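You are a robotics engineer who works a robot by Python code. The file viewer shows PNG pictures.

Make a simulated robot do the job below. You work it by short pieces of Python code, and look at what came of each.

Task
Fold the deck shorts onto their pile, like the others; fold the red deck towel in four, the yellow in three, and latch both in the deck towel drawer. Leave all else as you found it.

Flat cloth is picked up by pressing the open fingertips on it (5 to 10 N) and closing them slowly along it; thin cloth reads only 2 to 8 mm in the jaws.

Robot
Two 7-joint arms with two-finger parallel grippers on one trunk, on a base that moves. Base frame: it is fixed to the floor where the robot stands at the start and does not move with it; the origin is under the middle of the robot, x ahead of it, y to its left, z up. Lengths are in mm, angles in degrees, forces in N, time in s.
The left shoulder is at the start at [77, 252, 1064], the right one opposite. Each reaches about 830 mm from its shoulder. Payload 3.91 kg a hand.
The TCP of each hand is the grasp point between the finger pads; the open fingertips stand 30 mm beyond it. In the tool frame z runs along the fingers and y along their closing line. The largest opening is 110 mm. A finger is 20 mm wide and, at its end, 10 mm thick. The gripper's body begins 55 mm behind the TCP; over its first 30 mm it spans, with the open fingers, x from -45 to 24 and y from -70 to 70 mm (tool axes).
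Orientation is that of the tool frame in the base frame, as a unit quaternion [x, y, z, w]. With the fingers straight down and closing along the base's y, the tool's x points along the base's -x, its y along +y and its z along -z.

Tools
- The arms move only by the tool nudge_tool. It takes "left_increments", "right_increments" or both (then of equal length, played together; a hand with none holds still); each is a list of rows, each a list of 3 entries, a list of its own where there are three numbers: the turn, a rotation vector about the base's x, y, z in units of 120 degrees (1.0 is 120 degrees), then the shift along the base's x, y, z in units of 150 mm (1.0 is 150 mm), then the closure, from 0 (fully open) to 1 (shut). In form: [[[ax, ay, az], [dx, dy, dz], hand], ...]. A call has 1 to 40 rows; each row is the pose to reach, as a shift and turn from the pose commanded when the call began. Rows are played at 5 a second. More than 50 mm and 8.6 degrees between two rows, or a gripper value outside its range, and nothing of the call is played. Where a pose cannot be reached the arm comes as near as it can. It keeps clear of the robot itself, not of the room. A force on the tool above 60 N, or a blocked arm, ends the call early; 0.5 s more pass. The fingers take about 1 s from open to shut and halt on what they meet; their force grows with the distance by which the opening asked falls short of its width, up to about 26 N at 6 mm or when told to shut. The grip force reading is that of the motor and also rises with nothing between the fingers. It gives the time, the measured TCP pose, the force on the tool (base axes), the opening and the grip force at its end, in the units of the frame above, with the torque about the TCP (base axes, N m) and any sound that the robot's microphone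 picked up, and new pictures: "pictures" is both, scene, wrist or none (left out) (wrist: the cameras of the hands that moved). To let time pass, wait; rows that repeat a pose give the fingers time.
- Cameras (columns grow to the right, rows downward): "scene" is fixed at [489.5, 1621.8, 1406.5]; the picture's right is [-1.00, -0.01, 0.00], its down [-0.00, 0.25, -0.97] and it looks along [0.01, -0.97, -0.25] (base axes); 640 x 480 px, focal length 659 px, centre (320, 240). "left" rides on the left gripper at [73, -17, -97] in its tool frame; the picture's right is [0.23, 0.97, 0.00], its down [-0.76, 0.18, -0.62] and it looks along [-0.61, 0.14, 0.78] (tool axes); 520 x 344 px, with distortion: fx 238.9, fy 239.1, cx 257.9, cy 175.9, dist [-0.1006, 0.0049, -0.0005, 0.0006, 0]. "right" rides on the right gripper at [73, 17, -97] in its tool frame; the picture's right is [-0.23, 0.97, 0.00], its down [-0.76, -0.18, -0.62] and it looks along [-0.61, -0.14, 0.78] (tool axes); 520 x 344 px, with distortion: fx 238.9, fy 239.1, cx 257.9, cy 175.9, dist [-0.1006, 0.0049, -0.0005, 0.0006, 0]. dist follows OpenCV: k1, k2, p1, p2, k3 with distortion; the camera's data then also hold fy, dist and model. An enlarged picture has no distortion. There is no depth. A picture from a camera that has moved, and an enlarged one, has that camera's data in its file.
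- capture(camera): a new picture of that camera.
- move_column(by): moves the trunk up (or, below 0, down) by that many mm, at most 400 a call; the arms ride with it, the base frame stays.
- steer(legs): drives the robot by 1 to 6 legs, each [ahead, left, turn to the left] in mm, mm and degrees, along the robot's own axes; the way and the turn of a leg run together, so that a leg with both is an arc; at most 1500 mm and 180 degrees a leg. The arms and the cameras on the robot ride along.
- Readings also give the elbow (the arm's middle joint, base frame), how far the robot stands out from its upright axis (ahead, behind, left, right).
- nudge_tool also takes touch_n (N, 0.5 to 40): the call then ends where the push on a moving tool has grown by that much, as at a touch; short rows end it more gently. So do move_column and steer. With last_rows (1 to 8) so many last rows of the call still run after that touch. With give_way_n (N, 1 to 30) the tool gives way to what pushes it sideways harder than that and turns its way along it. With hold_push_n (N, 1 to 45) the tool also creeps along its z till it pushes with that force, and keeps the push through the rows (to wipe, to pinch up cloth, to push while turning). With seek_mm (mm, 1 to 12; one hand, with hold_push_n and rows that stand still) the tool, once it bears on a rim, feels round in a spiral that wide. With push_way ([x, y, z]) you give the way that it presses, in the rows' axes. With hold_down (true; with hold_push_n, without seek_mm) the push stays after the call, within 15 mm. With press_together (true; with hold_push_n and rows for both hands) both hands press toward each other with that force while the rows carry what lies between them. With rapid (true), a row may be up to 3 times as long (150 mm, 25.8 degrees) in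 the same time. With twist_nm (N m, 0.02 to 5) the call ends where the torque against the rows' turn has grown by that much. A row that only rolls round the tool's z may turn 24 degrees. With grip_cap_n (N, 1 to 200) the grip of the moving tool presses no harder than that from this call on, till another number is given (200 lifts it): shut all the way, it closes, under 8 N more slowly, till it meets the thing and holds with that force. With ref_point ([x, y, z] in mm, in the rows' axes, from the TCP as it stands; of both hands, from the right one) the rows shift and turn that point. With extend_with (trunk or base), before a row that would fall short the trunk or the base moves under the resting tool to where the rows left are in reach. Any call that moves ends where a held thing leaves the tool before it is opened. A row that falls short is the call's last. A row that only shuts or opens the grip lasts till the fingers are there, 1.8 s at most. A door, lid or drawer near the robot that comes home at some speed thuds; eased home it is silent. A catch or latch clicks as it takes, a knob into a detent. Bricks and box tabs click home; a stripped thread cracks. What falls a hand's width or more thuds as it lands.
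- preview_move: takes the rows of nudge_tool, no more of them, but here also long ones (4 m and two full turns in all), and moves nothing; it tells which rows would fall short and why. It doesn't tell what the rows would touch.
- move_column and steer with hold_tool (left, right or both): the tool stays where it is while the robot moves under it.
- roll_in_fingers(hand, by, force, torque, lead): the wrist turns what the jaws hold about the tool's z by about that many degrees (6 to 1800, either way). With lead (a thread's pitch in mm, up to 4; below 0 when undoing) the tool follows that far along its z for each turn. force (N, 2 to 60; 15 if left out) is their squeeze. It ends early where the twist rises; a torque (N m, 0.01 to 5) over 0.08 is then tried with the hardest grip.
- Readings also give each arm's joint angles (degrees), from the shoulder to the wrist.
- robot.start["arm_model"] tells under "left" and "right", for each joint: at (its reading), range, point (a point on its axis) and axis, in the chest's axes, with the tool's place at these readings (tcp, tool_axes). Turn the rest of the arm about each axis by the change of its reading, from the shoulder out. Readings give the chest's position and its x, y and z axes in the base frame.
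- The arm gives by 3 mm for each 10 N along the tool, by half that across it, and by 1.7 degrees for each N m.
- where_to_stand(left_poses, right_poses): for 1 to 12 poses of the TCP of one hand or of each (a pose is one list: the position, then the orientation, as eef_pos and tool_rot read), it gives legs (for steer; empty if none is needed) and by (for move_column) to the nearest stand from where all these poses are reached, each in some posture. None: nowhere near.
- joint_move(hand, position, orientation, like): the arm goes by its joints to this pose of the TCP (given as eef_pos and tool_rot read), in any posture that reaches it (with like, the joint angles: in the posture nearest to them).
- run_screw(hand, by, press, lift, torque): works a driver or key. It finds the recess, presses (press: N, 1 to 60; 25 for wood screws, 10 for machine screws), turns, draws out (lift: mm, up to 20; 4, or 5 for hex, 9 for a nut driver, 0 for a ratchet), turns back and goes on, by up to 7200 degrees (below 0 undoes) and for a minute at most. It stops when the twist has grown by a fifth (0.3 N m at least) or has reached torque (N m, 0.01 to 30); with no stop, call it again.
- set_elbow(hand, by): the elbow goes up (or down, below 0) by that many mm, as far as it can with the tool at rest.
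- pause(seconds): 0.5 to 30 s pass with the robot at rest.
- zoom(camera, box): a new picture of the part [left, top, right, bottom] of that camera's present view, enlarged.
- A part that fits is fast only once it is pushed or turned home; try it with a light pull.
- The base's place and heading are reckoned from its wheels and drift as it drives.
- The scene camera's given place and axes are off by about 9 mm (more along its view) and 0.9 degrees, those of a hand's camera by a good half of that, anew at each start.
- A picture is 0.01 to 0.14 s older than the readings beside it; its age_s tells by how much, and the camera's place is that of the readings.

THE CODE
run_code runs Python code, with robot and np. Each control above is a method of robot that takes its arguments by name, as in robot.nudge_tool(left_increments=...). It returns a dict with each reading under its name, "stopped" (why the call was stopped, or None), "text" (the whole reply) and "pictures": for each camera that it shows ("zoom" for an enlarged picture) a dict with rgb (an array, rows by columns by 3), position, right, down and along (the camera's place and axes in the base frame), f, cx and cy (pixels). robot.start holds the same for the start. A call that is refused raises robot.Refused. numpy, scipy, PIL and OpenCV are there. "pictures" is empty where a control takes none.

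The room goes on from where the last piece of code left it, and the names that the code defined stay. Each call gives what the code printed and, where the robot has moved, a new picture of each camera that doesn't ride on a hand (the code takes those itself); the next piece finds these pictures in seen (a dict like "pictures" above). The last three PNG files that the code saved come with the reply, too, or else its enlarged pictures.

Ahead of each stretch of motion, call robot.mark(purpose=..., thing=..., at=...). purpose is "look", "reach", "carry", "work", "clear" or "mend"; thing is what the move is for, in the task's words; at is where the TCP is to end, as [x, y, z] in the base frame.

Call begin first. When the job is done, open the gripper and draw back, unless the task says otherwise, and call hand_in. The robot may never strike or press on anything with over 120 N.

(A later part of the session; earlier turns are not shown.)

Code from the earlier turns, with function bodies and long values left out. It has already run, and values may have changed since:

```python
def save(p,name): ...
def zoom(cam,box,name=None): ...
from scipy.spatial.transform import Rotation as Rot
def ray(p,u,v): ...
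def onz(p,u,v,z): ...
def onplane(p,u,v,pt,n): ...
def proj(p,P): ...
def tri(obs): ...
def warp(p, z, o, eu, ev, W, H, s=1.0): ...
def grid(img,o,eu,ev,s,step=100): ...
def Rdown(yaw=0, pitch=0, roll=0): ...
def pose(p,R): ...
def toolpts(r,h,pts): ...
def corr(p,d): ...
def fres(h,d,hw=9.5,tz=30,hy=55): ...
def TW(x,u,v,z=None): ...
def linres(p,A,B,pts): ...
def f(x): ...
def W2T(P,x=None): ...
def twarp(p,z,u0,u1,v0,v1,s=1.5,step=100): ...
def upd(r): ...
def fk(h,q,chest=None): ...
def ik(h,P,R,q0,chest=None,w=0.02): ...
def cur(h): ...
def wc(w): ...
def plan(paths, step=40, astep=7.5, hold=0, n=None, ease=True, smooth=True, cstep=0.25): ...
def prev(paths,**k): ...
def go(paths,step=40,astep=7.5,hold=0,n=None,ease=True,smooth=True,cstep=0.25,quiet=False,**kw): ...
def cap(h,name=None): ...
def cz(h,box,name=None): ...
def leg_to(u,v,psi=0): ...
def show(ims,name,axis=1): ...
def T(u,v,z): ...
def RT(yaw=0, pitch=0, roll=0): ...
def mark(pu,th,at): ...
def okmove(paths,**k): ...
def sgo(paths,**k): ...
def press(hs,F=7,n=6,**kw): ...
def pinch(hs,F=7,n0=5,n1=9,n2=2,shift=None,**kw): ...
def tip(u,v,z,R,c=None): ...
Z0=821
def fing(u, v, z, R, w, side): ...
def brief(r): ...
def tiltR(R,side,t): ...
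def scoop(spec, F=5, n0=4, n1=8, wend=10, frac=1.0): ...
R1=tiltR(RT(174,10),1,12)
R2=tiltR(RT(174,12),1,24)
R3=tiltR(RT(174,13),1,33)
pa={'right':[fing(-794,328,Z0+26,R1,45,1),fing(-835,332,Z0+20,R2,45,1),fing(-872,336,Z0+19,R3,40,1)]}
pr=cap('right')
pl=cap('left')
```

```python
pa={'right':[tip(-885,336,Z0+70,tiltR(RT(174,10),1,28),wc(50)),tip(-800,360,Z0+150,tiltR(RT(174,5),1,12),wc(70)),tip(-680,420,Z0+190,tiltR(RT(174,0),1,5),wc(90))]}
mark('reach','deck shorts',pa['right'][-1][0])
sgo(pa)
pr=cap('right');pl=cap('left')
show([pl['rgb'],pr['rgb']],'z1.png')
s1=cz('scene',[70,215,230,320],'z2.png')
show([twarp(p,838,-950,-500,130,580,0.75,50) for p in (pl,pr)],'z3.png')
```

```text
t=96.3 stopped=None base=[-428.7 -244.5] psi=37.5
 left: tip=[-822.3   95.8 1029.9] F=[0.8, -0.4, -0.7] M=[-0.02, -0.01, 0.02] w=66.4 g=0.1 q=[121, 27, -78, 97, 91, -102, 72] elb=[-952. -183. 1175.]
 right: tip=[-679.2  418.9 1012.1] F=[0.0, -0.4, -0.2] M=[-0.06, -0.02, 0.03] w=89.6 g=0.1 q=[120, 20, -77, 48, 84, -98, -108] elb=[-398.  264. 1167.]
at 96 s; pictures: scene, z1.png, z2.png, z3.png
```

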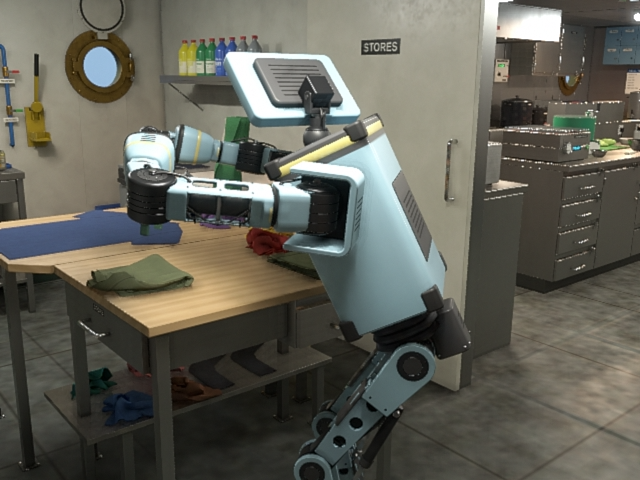

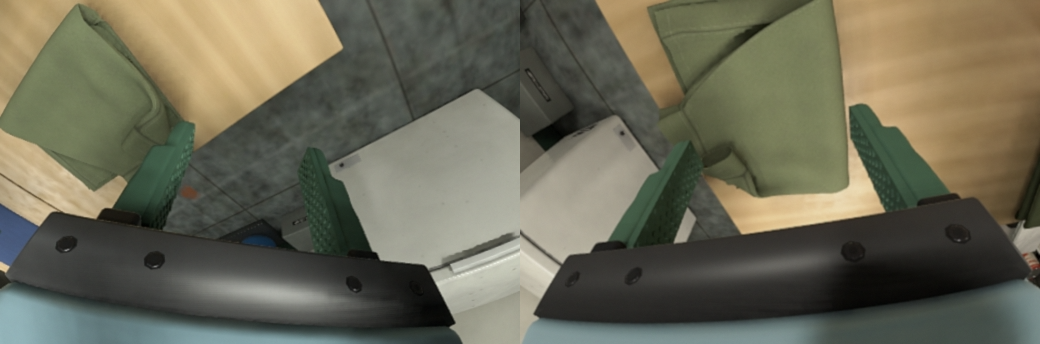

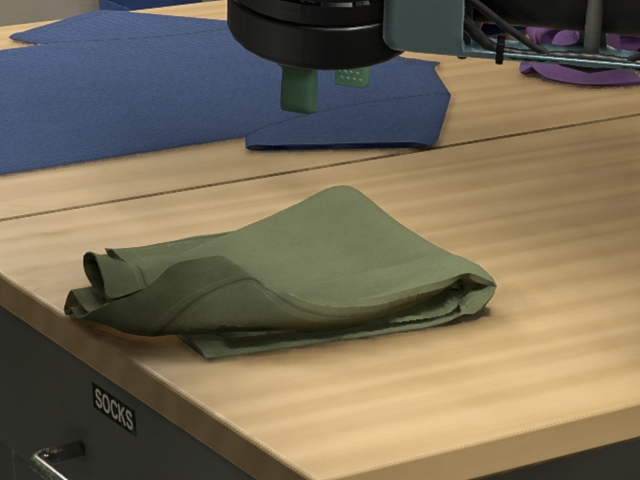

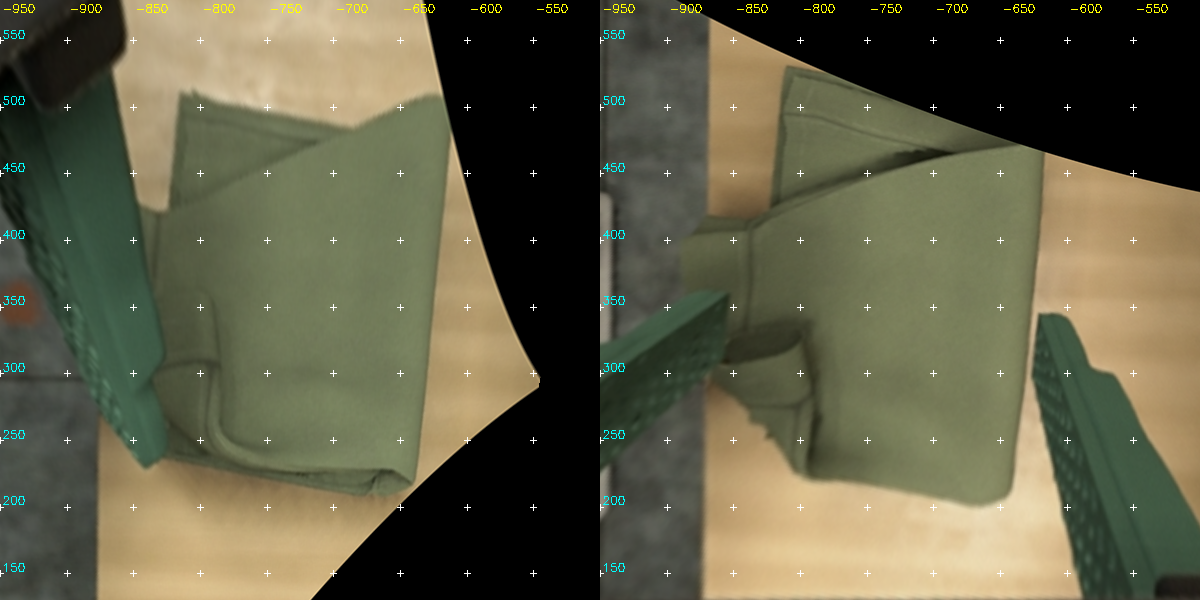

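```python
tl=27
RL=tiltR(RT(-5),-1,tl);RR=tiltR(RT(175),1,tl)
pa={'left':[fing(-700,190,Z0+150,tiltR(RT(15),-1,12),68,-1),fing(-625,240,Z0+70,RL,68,-1),fing(-627,243,Z0+9,RL,68,-1)],
    'right':[fing(-620,435,Z0+130,tiltR(RT(175),1,15),68,1),fing(-608,438,Z0+70,RR,68,1),fing(-610,438,Z0+9,RR,68,1)]}
print(okmove(pa))
```

```text
(False, "left hand would fall short: row 7, 8, 9, 10 (row 7: the arm would meet the robot's body; short by 29.0 mm and 6.0 degrees; no clear posture reaches the last pose from here; it does with the base 0.0 mm ahead and -100.0 to the left; it does with the tool turned by [-11.0, -8.0, -7.0] degrees about the base axes; with extend_with the robot looks for a place from which the rows are in reach)", 10)
at 96 s; pictures: scene
```

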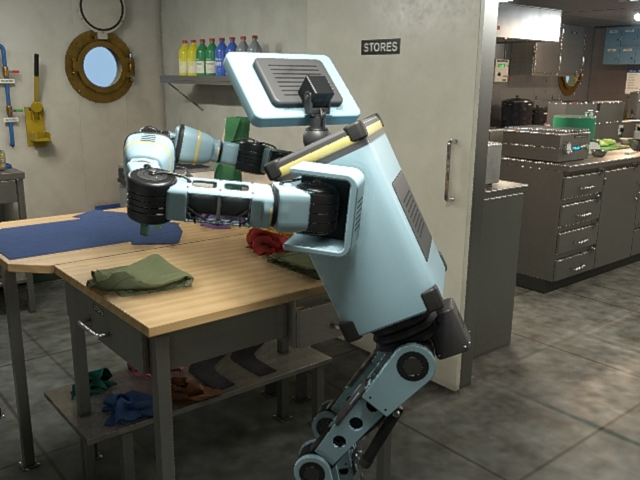

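```python
for tl,pit,yw in((20,0,-5),(17,0,-5),(20,0,-15),(22,0,-20),(14,0,-5),(20,6,-5)):
    RL=tiltR(RT(yw,pit),-1,tl)
    pa={'left':[fing(-700,190,Z0+150,tiltR(RT(15),-1,12),68,-1),fing(-625,240,Z0+70,RL,68,-1),fing(-627,243,Z0+3,RL,68,-1)],
    'right':[fing(-620,435,Z0+130,tiltR(RT(175),1,15),68,1),fing(-608,438,Z0+70,RR,68,1),fing(-610,438,Z0+3,RR,68,1)]}
    print(tl,pit,yw,okmove(pa)[1][:130])
```

```text
20 0 -5 left hand would fall short: row 7, 8, 9, 10 (row 7: the arm would meet the robot's body; short by 17.0 mm and 3.0 degrees; no clea
17 0 -5 left hand would fall short: row 7, 8, 9, 10 (row 7: the arm would meet the robot's body; short by 10.0 mm and 2.0 degrees; no clea
20 0 -15 left hand would fall short: row 8, 9, 10, 11 (row 8: the arm would meet the robot's body; short by 17.0 mm and 5.0 degrees; no cle
22 0 -20 left hand would fall short: row 9, 10, 11, 12 (row 9: the arm would meet the robot's body; short by 22.0 mm and 7.0 degrees; no cl
14 0 -5 left hand would fall short: row 9, 10 (row 9: the arm would meet the robot's body; short by 12.0 mm and 0.0 degrees; the last pose
20 6 -5 every row is in reach
at 96 s; pictures: scene
```

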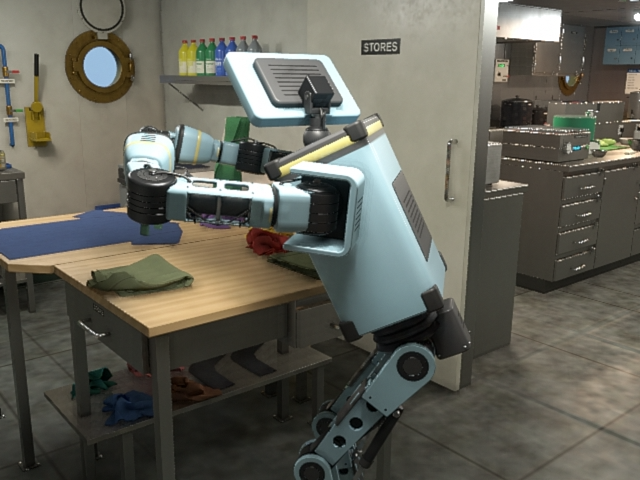

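```python
for tl,pit in((27,7),(27,10),(24,8),(20,6)):
    RL=tiltR(RT(-5,pit),-1,tl)
    pa={'left':[fing(-700,190,Z0+150,tiltR(RT(15,4),-1,12),68,-1),fing(-625,240,Z0+70,RL,68,-1),fing(-627,243,Z0+9,RL,68,-1)],
    'right':[fing(-620,435,Z0+130,tiltR(RT(175),1,15),68,1),fing(-608,440,Z0+70,RR,68,1),fing(-610,440,Z0+9,RR,68,1)]}
    ok=okmove(pa);print(tl,pit,ok[1][:130])
    if ok[0]: break
mark('reach','deck shorts',pa['left'][-1][0])
sgo(pa,step=32)
pr=cap('right');pl=cap('left')
show([pl['rgb'],pr['rgb']],'z1.png')
s1=cz('scene',[70,200,250,320],'z2.png')
```

```text
27 7 left hand would fall short: row 8, 9, 10 (row 8: the arm would meet the robot's body; short by 10.0 mm and 2.0 degrees; no clear p
27 10 every row is in reach
t=99.4 stopped=None base=[-428.7 -244.6] psi=37.5
 left: tip=[-658.2  243.   845.6] F=[-0.2, -0.3, -0.2] M=[0.02, -0.05, -0.01] w=68.1 g=0.0 q=[108, -17, -100, 66, 59, -92, 45] elb=[-753.  -34. 1092.]
 right: tip=[-641.3  443.1  844.7] F=[-0.5, 0.1, 0.4] M=[0.0, -0.01, 0.0] w=67.4 g=0.1 q=[96, 40, -71, 70, 83, -64, -111] elb=[-274.  283. 1051.]
at 99 s; pictures: scene, z1.png, z2.png
```

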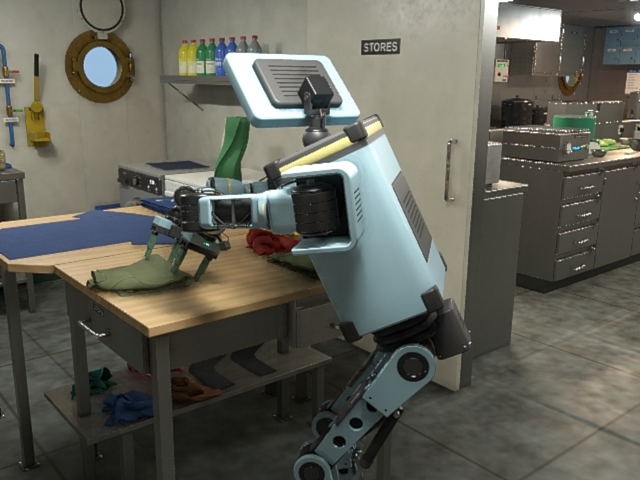

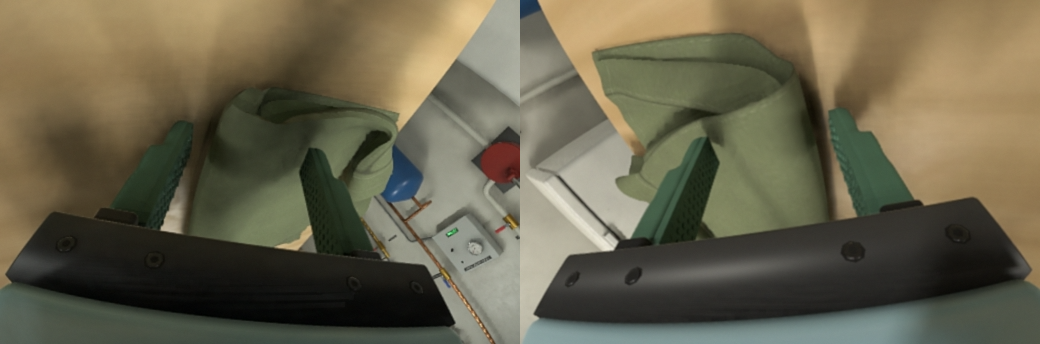

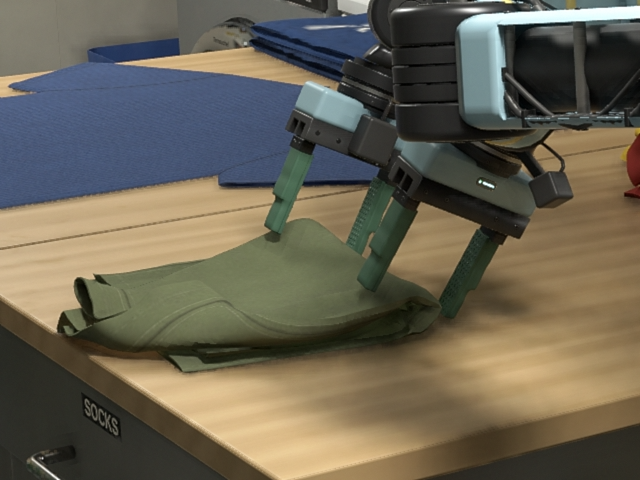

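```python
scoop({'left':-1,'right':1},F=4,n0=4,n1=7,wend=14)
pr=cap('right');pl=cap('left')
show([pl['rgb'],pr['rgb']],'z1.png')
s1=cz('scene',[70,200,250,320],'z2.png')
```

```text
t=102.5 stopped=None base=[-428.7 -244.6] psi=37.5
 left: tip=[-685.8  244.6  832.4] F=[1.1, -2.1, 4.3] M=[-0.02, -0.07, -0.02] w=14.5 g=24.4 q=[107, -14, -100, 66, 57, -90, 43] elb=[-773.  -40. 1086.]
 right: tip=[-668.7  445.3  829.6] F=[-3.1, 0.4, 2.2] M=[0.04, 0.03, 0.01] w=13.8 g=25.2 q=[96, 34, -71, 63, 83, -63, -114] elb=[-306.  274. 1046.]
at 103 s; pictures: scene, z1.png, z2.png
```

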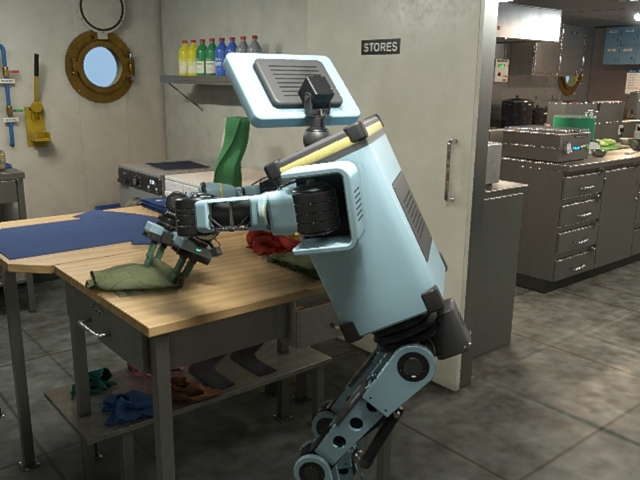

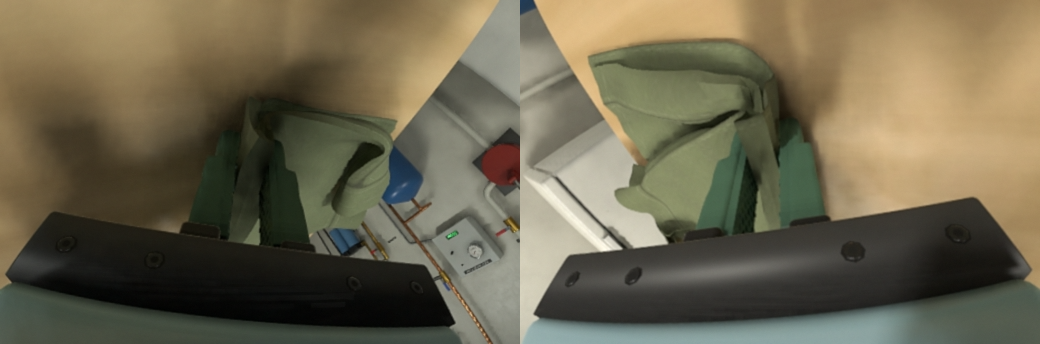

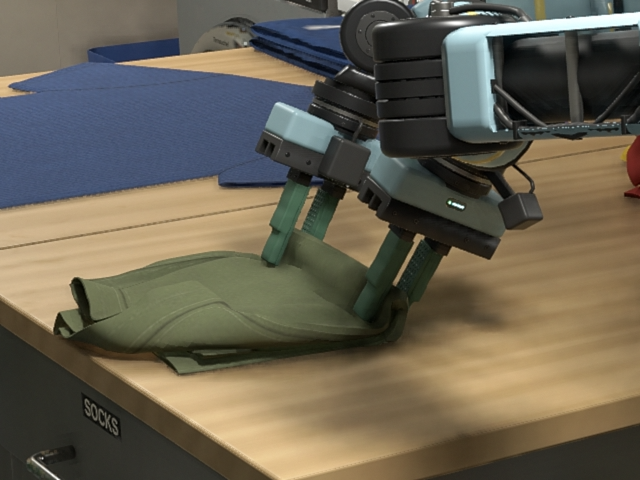

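```python
def pair(mu,mv,z,ang,D,tilt,pl_=0,pr_=0,c=1):
    # two hands holding an edge; ang: direction left->right in the table frame; tilt: fingers lean to the left of that direction
    d=np.array([np.cos(np.radians(ang)),np.sin(np.radians(ang))])
    RLh=tiltR(RT(ang-90)*Rot.from_euler('y',-pl_,degrees=True),-1,tilt); RRh=tiltR(RT(ang+90)*Rot.from_euler('y',-pr_,degrees=True),1,tilt)
    a=np.array([mu,mv])-d*D/2;b=np.array([mu,mv])+d*D/2
    return tip(a[0],a[1],z,RLh,c),tip(b[0],b[1],z,RRh,c)
def pairs(lst): 
    w=[pair(*a) for a in lst]; return {'left':[x[0] for x in w],'right':[x[1] for x in w]}
w=pair(-677,345,831,85,201,27,10,0); print([np.degrees((w[i][1]*cur(h)[1].inv()).magnitude()) for i,h in enumerate(('left','right'))])
pa=pairs([(-685,343,Z0+80,85,202,24,10,0),(-705,320,Z0+200,78,203,18,10,3),(-715,270,Z0+295,60,203,14,10,8)])
print(okmove(pa,step=30))
```

```text
[np.float64(1.0062139834488548), np.float64(0.2803236032818144)]
(True, 'every row is in reach', 13)
at 103 s; pictures: scene
```

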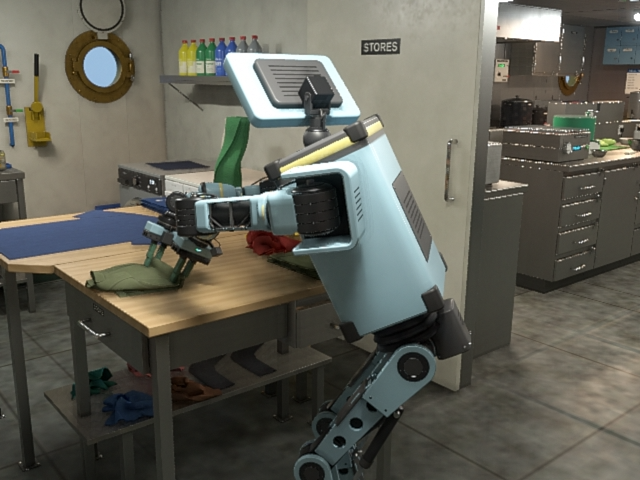

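```python
pa=pairs([(-685,343,Z0+80,85,202,24,10,0),(-705,320,Z0+200,78,203,18,10,3),(-720,265,Z0+290,60,203,14,10,8),(-740,175,Z0+305,38,203,14,10,10)])
mark('carry','deck shorts',pa['left'][-1][0])
sgo(pa,step=30,astep=6)
pr=cap('right');pl=cap('left')
show([pl['rgb'],pr['rgb']],'z1.png')
s1=cz('scene',[70,140,310,320],'z2.png')
```

```text
t=106.3 stopped=None base=[-428.7 -244.5] psi=37.5
 left: tip=[-818.2  111.9 1124. ] F=[-0.5, -5.1, -1.0] M=[0.01, 0.02, 0.02] w=12.6 g=19.9 q=[124, 28, -67, 98, 91, -102, -18] elb=[-953. -191. 1200.]
 right: tip=[-660.7  236.6 1124. ] F=[0.6, 5.0, -1.9] M=[-0.01, 0.01, -0.03] w=11.7 g=18.8 q=[124, 31, -67, 99, 92, -101, -20] elb=[-329.  285. 1198.]
at 107 s; pictures: scene, z1.png, z2.png
```

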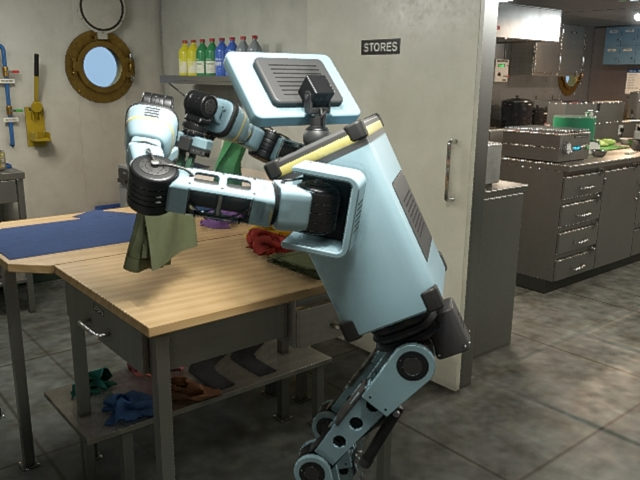

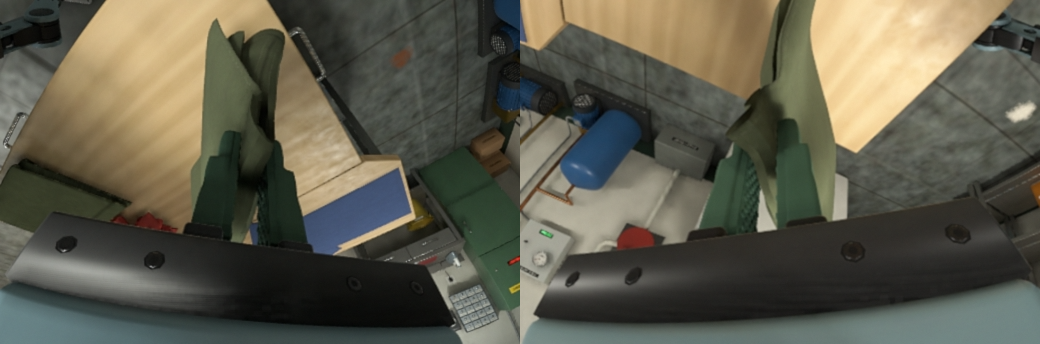

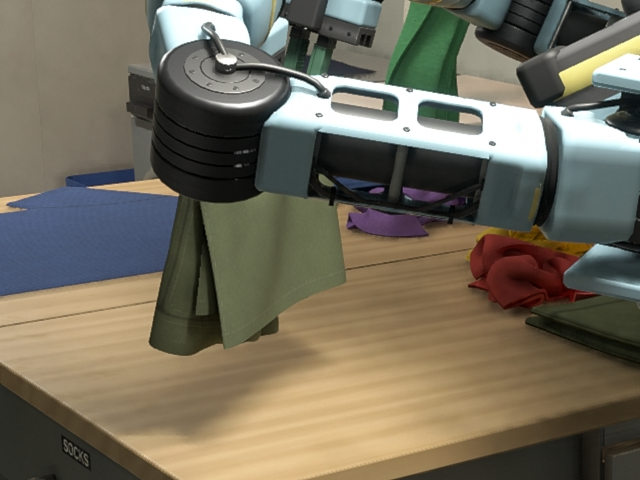

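```python
X,e=tri([(s1,153,345),(pl,277,32)]);print('waist low corner',W2T(X),e)
X,e=tri([(s1,224,347),(pl,217,19)]);print('hem inner corner',W2T(X),e)
lg=leg_to(-196,-375,-0.5);print(lg)
mark('carry','deck shorts',T(-297,150,1150))
r=upd(robot.steer(legs=[lg])); brief(r)
pr=cap('right');pl=cap('left')
show([pl['rgb'],pr['rgb']],'z1.png')
show([twarp(p,853,-420,60,-60,420,0.8,50) for p in (pl,pr)],'z2.png')
```

```text
waist low corner [-866.5  154.8  926.8] [3.3, 3.3]
hem inner corner [-821.5   97.1  929.4] [3.7, 3.7]
[-201.34718059722408, -182.4766175367957, -38.04427220944065]
t=109.9 stopped=None base=[-194.5 -373.4] psi=-0.8
 left: tip=[-277.3  151.  1125.2] F=[-4.6, -3.1, -1.1] M=[0.01, 0.01, 0.06] w=12.1 g=18.3 q=[124, 28, -67, 98, 91, -102, -18] elb=[-575.   -3. 1199.]
 right: tip=[ -76.1  150.2 1125.4] F=[3.2, 2.2, -1.3] M=[0.01, 0.06, 0.02] w=10.8 g=16.7 q=[124, 31, -67, 99, 92, -101, -20] elb=[ 212.  -19. 1199.]
at 110 s; pictures: scene, z1.png, z2.png
```

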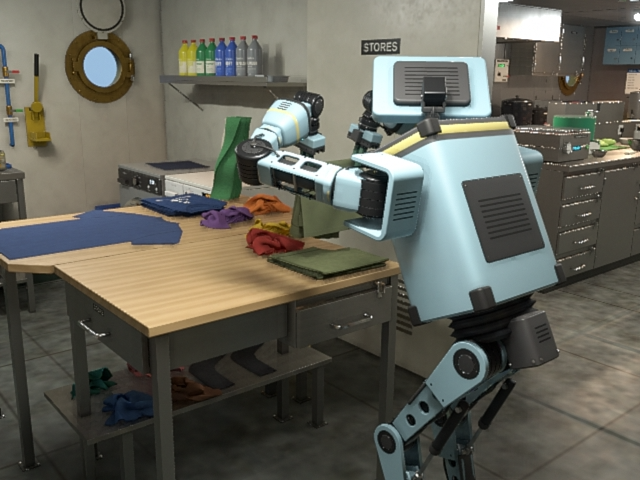

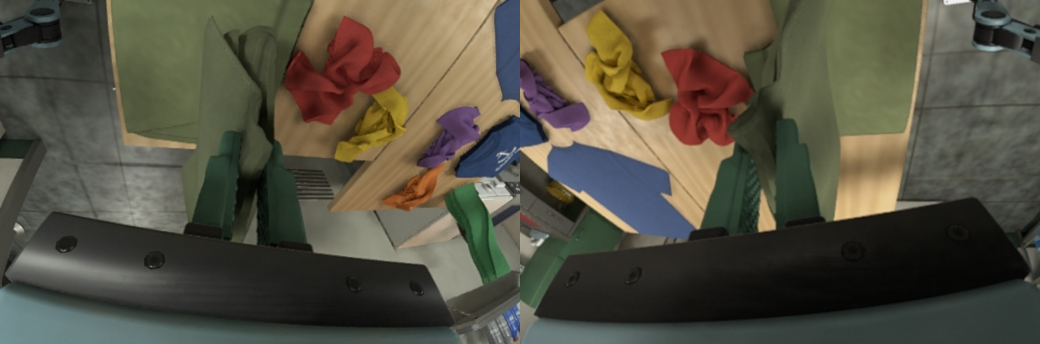

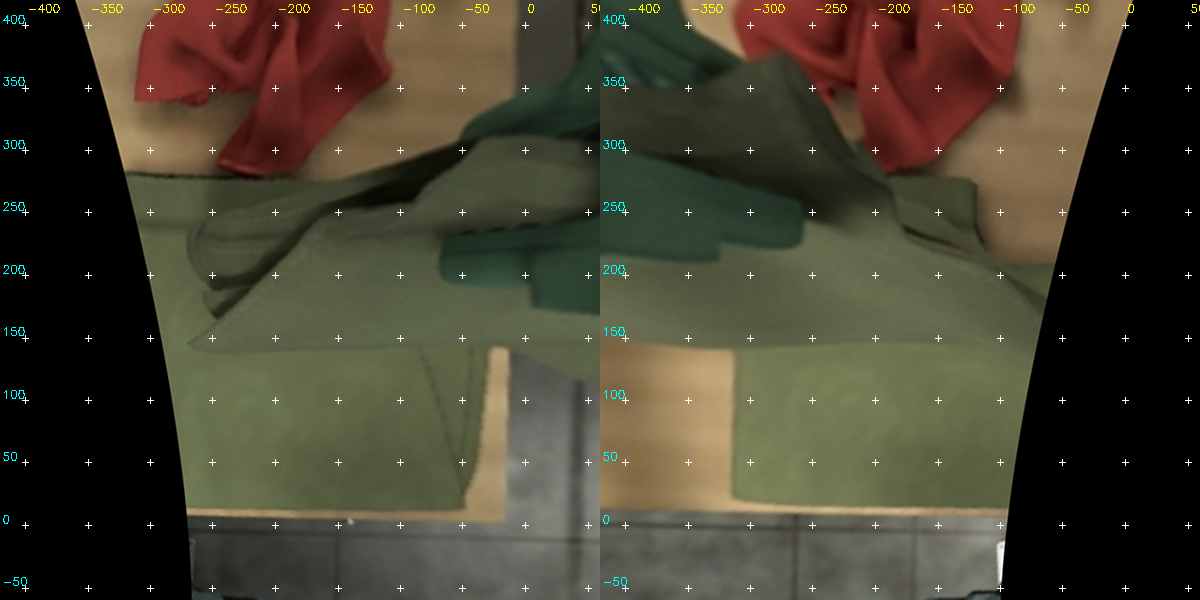

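```python
pa=pairs([(-181,215,1112,-1,198,14,8,8),(-181,246,1082,-1,198,14,6,6),(-181,226,1045,-1,198,17,5,5),(-181,168,987,-1,198,25,4,4),(-181,108,927,-1,198,34,3,3),(-181,62,875,-1,198,42,2,2)])
print(okmove(pa,step=22,astep=5))
mark('carry','deck shorts',pa['left'][-1][0])
sgo(pa,step=22,astep=5)
pr=cap('right');pl=cap('left')
show([pl['rgb'],pr['rgb']],'z1.png')
s1=cz('scene',[240,190,410,310],'z2.png')
```

```text
(True, 'every row is in reach', 20)
t=115.6 stopped=None base=[-194.3 -373.6] psi=-0.8
 left: tip=[-279.9   65.   876. ] F=[0.2, -0.3, 1.3] M=[-0.01, 0.02, -0.01] w=12.1 g=18.6 q=[99, 32, -98, 137, 27, -99, 14] elb=[-589.  -19. 1050.]
 right: tip=[-81.9  60.3 875.4] F=[0.3, 0.7, 1.0] M=[-0.01, -0.01, 0.03] w=10.8 g=17.3 q=[99, 34, -97, 138, 27, -98, 13] elb=[ 224.  -40. 1053.]
at 116 s; pictures: scene, z1.png, z2.png
```

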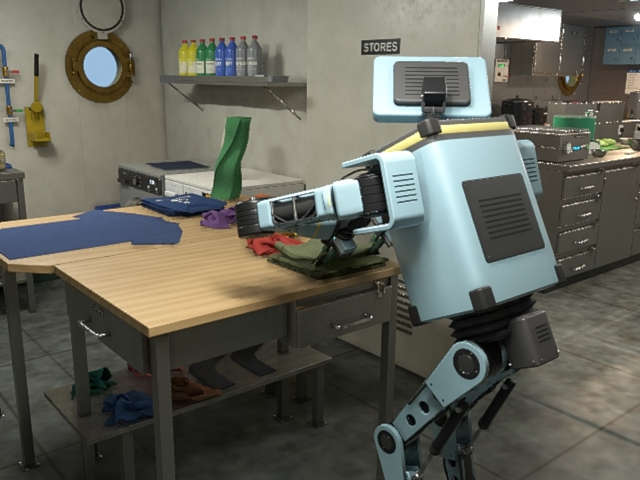

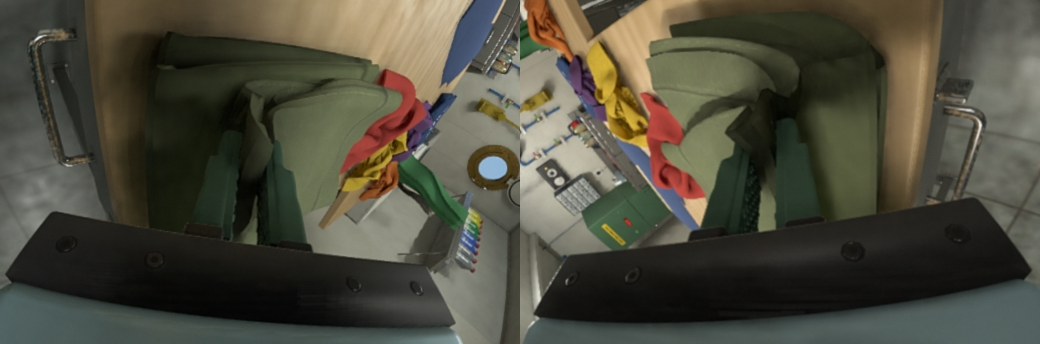

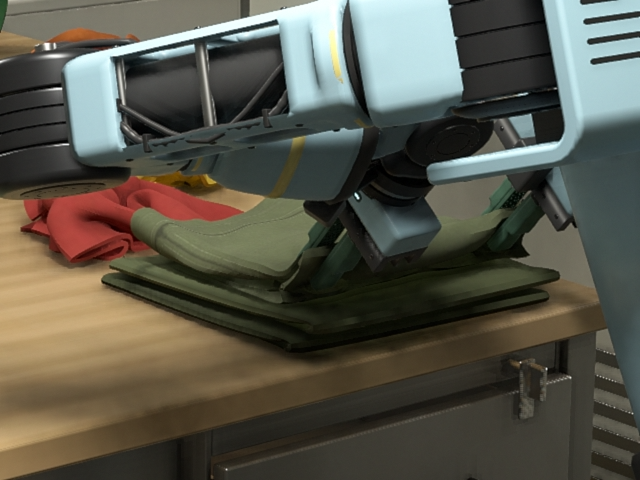

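```python
pa=pairs([(-181,44,871,-1,198,38,2,2)])
sgo(pa,n=4,quiet=True)
mark('clear','deck shorts',T(-290,0,1020))
pa=pairs([(-181,48,876,-1,198,36,2,2,wc(32)),(-181,22,882,-1,198,27,2,2,wc(36)),(-181,8,915,-1,200,15,2,2,wc(40)),(-185,60,1030,-1,260,8,0,0,wc(70))])
print(okmove(pa,step=22,astep=5,cstep=.08))
sgo(pa,step=25,astep=5,cstep=.08)
pr=cap('right');pl=cap('left')
show([pl['rgb'],pr['rgb']],'z1.png')
s1=cz('scene',[240,190,410,310],'z2.png')
show([twarp(p,870,-420,60,-60,420,0.8,50) for p in (pl,pr)],'z3.png')
```

```text
(True, 'every row is in reach', 16)
t=121.8 stopped=None base=[-194.3 -373.6] psi=-0.8
 left: tip=[-316.2   61.5 1030.6] F=[1.2, 0.3, 0.1] M=[-0.02, 0.05, 0.0] w=69.8 g=0.1 q=[122, 36, -77, 119, 94, -101, -7] elb=[-612.  -18. 1176.]
 right: tip=[ -54.7   57.6 1028.8] F=[0.0, 0.5, 0.5] M=[-0.04, 0.02, 0.02] w=69.6 g=0.0 q=[122, 37, -76, 119, 94, -102, -7] elb=[ 237.  -33. 1177.]
at 122 s; pictures: scene, z1.png, z2.png, z3.png
```

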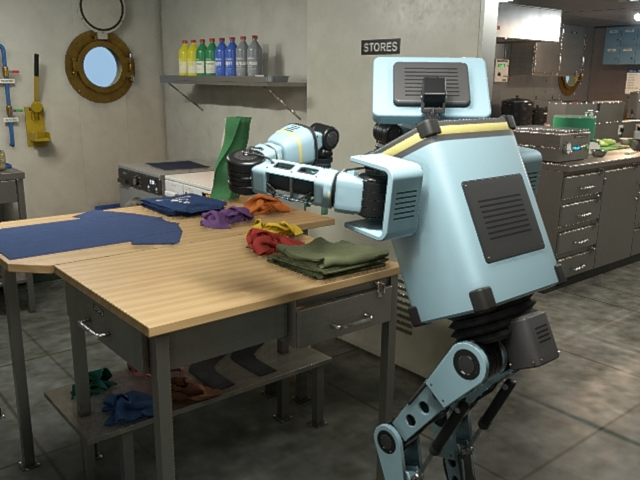

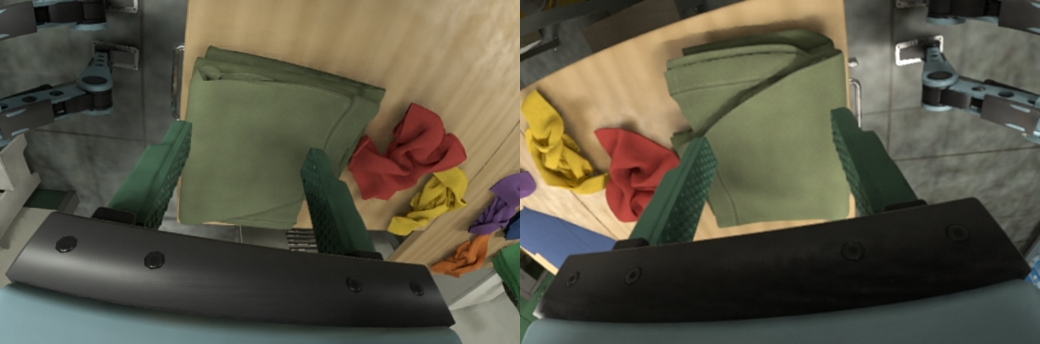

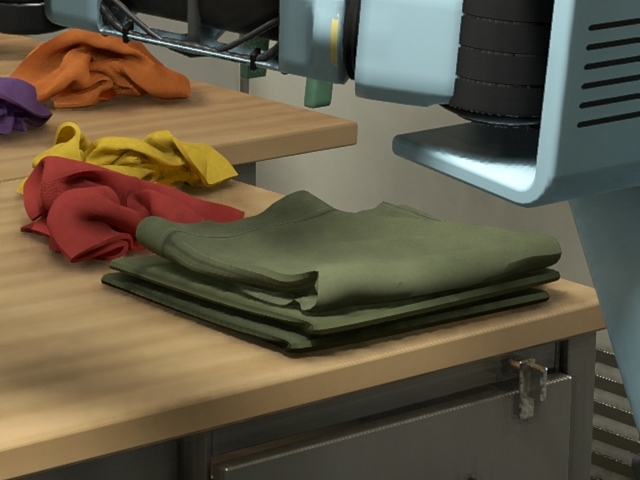

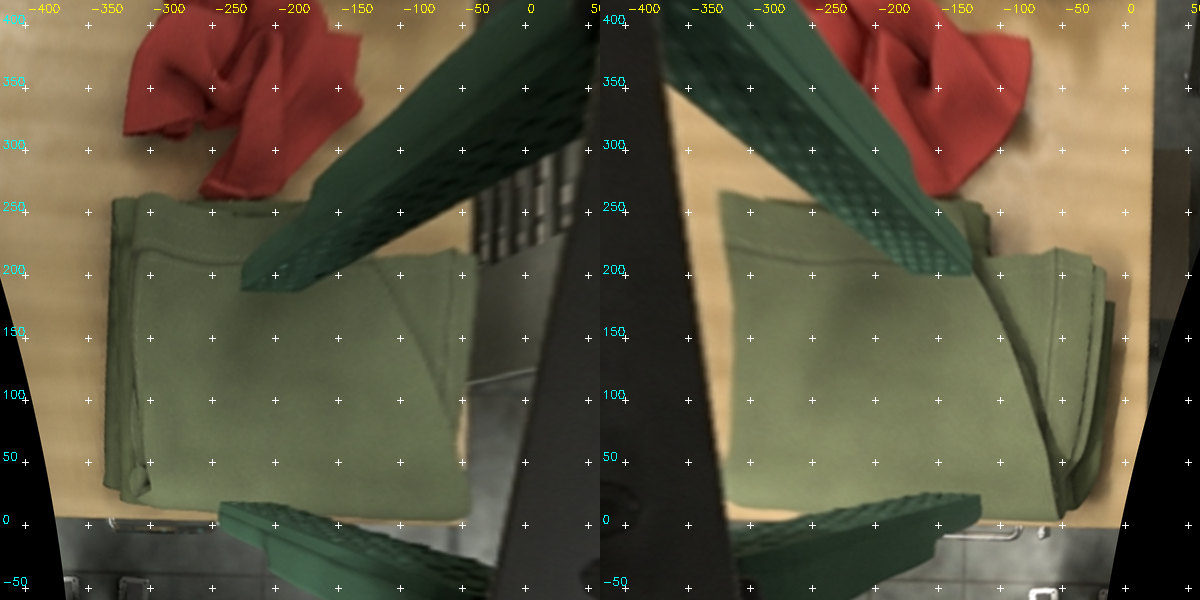

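```python
s1=cz('scene',[258,228,338,288],'z1.png')
a=cz('left',[330,80,490,240]);b=cz('right',[0,70,200,240])
show([a['rgb'],b['rgb']],'z2.png')
a2=cz('left',[280,60,420,160]);b2=cz('right',[110,20,260,160])
show([a2['rgb'],b2['rgb']],'z3.png')
```

```text
at 122 s; pictures: z1.png, z2.png, z3.png
```

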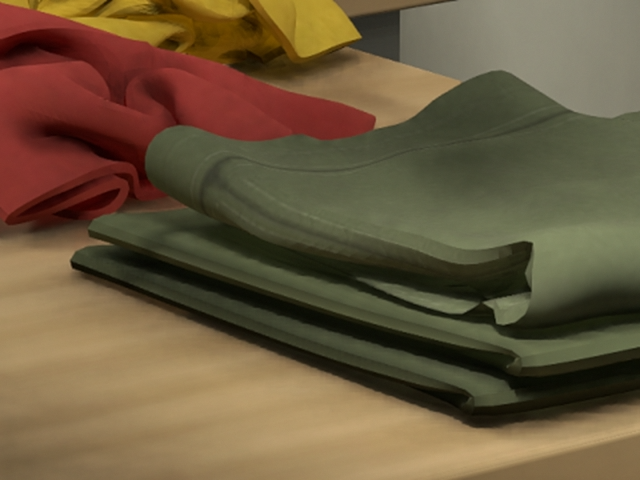

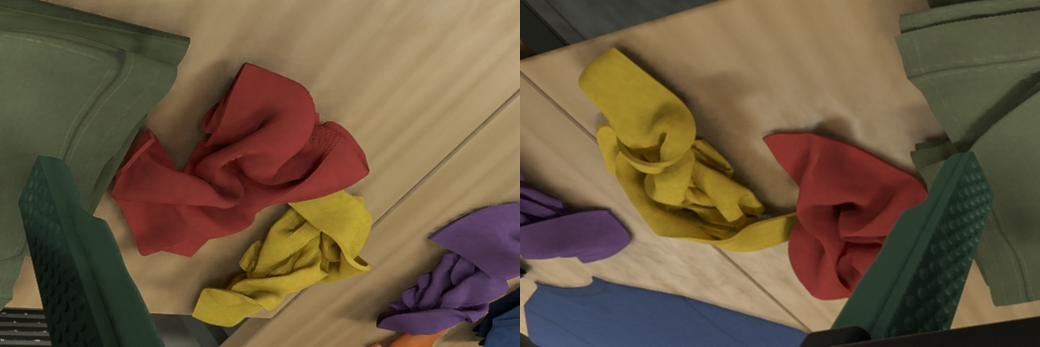

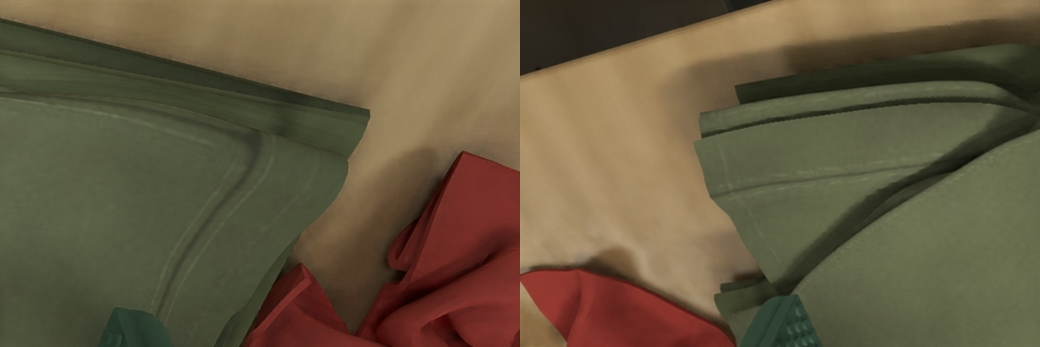

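```python
lg=leg_to(-385,-225,0);print(lg)
mark('reach','red deck towel',T(-245,210,1060))
r=upd(robot.steer(legs=[lg])); brief(r)
pr=cap('right');pl=cap('left')
show([pl['rgb'],pr['rgb']],'z1.png')
show([twarp(p,840,-420,60,220,720,0.8,50) for p in (pl,pr)],'z3.png')
```

```text
[147.34577361338788, 191.68318309629157, 0.755727790559348]
t=124.2 stopped=None base=[-386.7 -225.9] psi=-0.3
 left: tip=[-509.4  207.9 1029.3] F=[-0.4, -0.7, 0.1] M=[-0.02, -0.02, 0.04] w=69.8 g=0.1 q=[122, 36, -77, 119, 94, -101, -7] elb=[-806.  122. 1177.]
 right: tip=[-248.2  205.5 1029.5] F=[-0.6, 0.3, 0.3] M=[0.01, -0.01, 0.0] w=69.6 g=0.0 q=[121, 37, -76, 120, 94, -102, -7] elb=[  42.  121. 1174.]
at 124 s; pictures: scene, z1.png, z3.png
```

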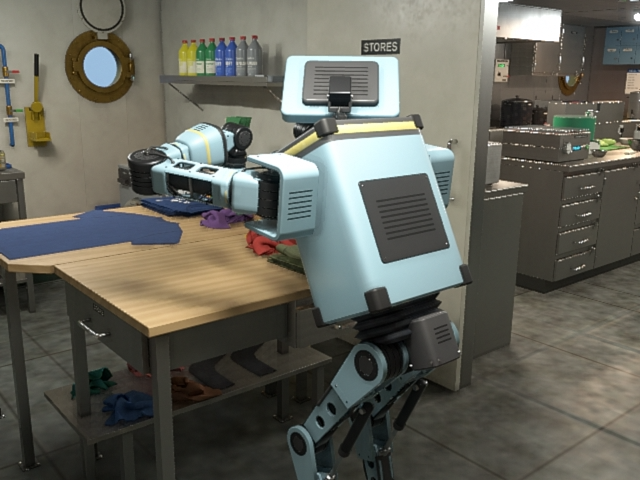

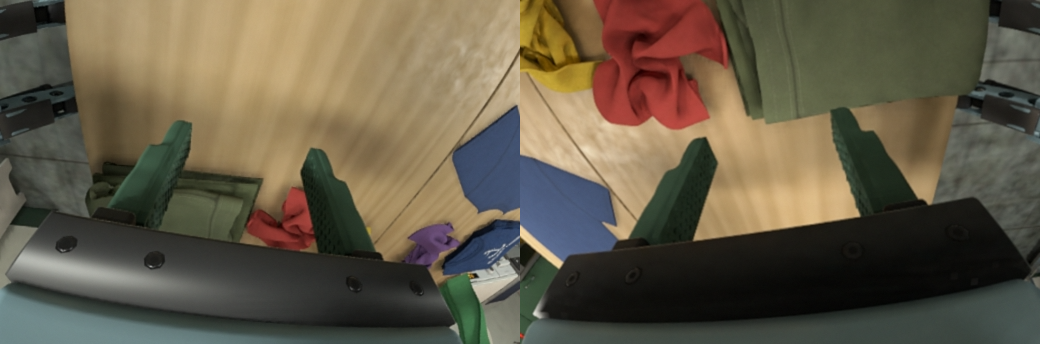

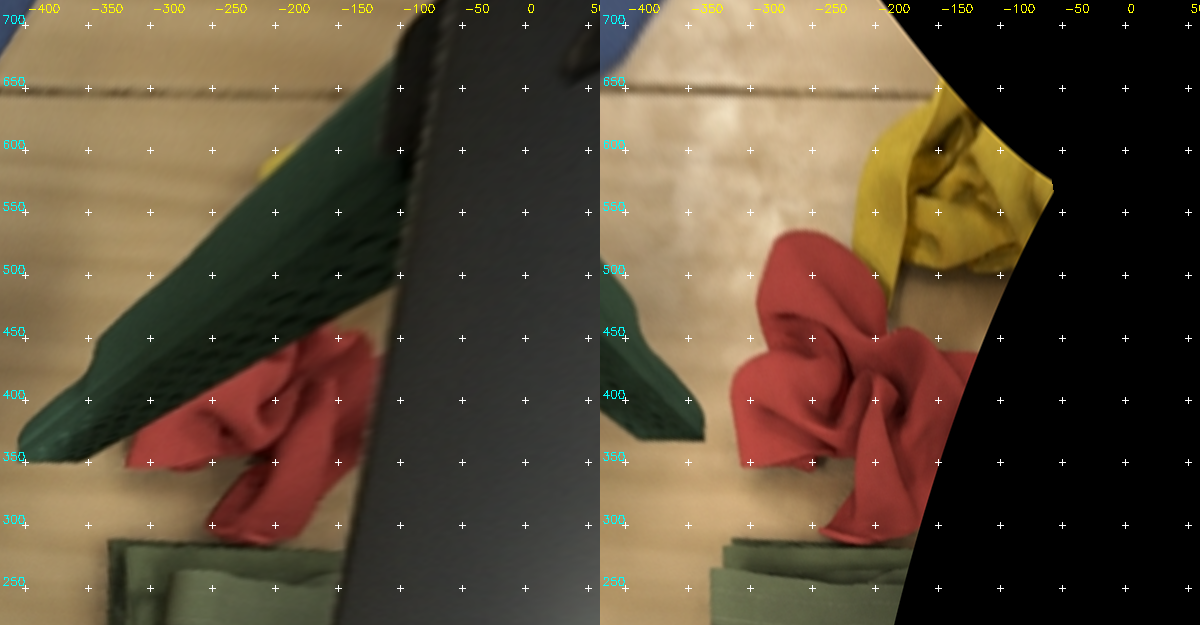

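```python
a=cz('right',[60,0,220,140]);b=cz('left',[235,175,335,255])
a1=cz('right',[150,10,230,80]);a2=cz('right',[130,75,210,140])
show([np.hstack([a['rgb'],b['rgb']]),np.hstack([a1['rgb'],a2['rgb']])],'z1.png',0)
s1=cz('scene',[238,220,298,265],'z2.png')
```

```text
at 124 s; pictures: z1.png, z2.png
```

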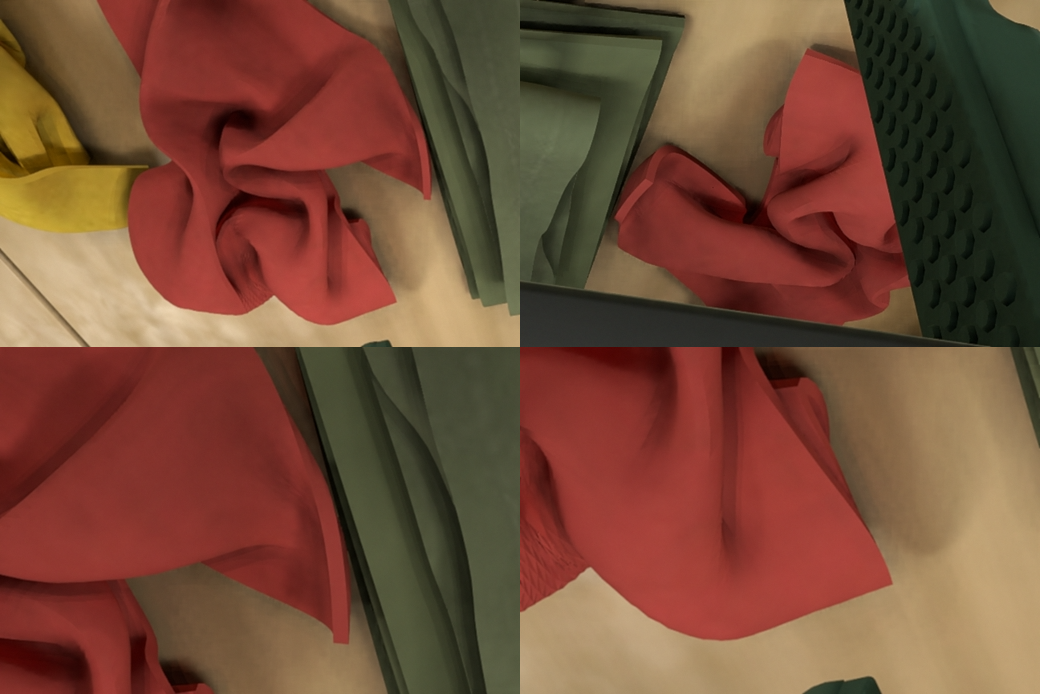

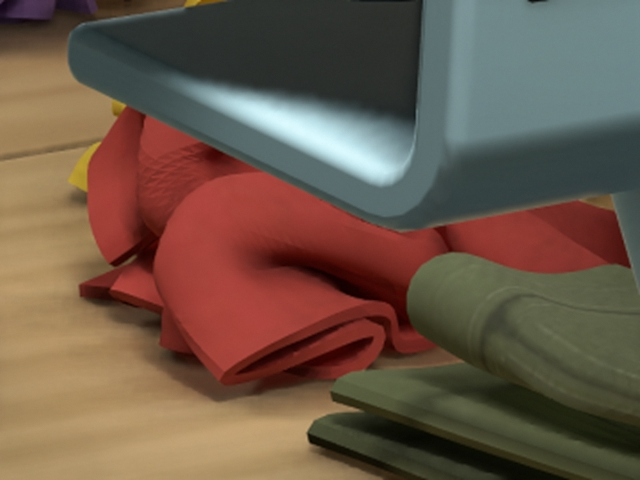

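```python
pr_old=pr; a_old=cz('right',[150,10,230,80]); bl_old=cz('left',[235,175,335,255])
pa={'right':[tip(-135,335,985,RT(20,0),wc(100))]}
mark('reach','red deck towel',pa['right'][-1][0])
sgo(pa)
pr=cap('right')
a=cz('right',[130,0,420,200])
show([pr['rgb'],a['rgb']],'z1.png')
show([twarp(pr,835,-380,20,250,650,0.6,50)],'z3.png')
```

```text
t=127.2 stopped=None base=[-387.1 -225.6] psi=-0.3
 left: tip=[-510.1  208.6 1029.5] F=[-0.2, -1.1, 0.2] M=[-0.01, 0.02, -0.03] w=69.8 g=0.0 q=[122, 36, -77, 119, 94, -101, -7] elb=[-806.  123. 1176.]
 right: tip=[-136.2  335.7  984. ] F=[0.3, -0.6, 0.4] M=[-0.02, 0.02, 0.0] w=100.0 g=0.1 q=[116, 41, -79, 88, 90, -101, 27] elb=[  63.  106. 1148.]
at 127 s; pictures: scene, z1.png, z3.png
```

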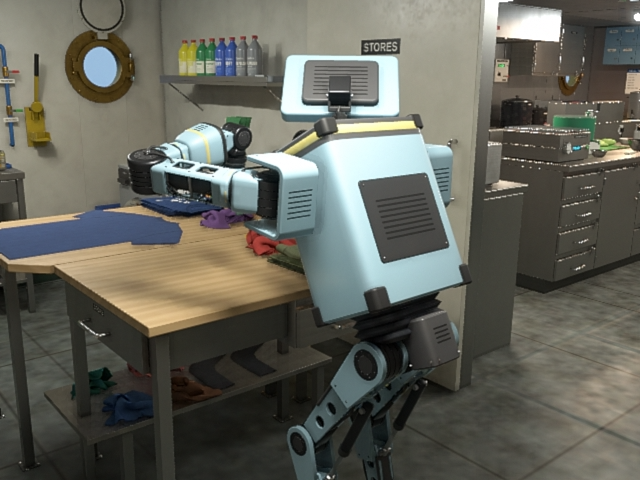

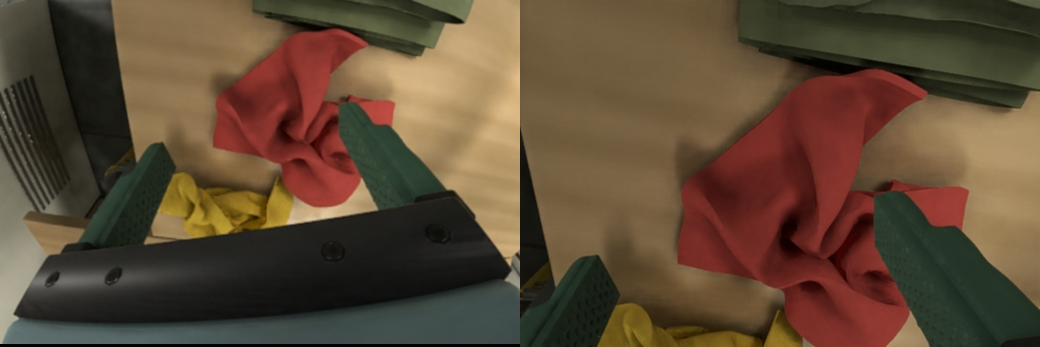

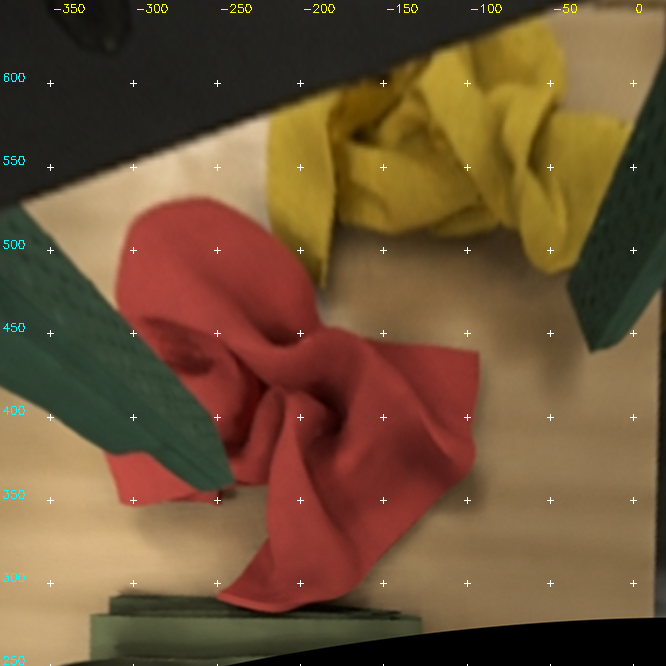

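```python
def tr(obs,nm=''):
    X,e=tri(obs); print(nm,W2T(X),e); return W2T(X)
tr([(a,407,96),(a_old,343,296),(bl_old,145,143)],'tip')
tr([(a,407,96),(a_old,343,296)],'tip r')
tr([(a_old,343,296),(bl_old,145,143)],'tip l')
c1=cz('right',[270,15,390,95]);c2=cz('right',[180,80,300,170]);c3=cz('left',[235,195,305,245])
show([np.hstack([c1['rgb'],c2['rgb']]),np.hstack([c3['rgb'],a_old['rgb']])],'z1.png',0)
```

```text
tip [-250.1  297.6  834.9] [4.2, 2.6, 3.6]
tip r [-244.7  292.   850. ] [0.3, 0.3]
tip l [-248.3  300.8  831.7] [1.4, 1.4]
at 127 s; pictures: z1.png
```

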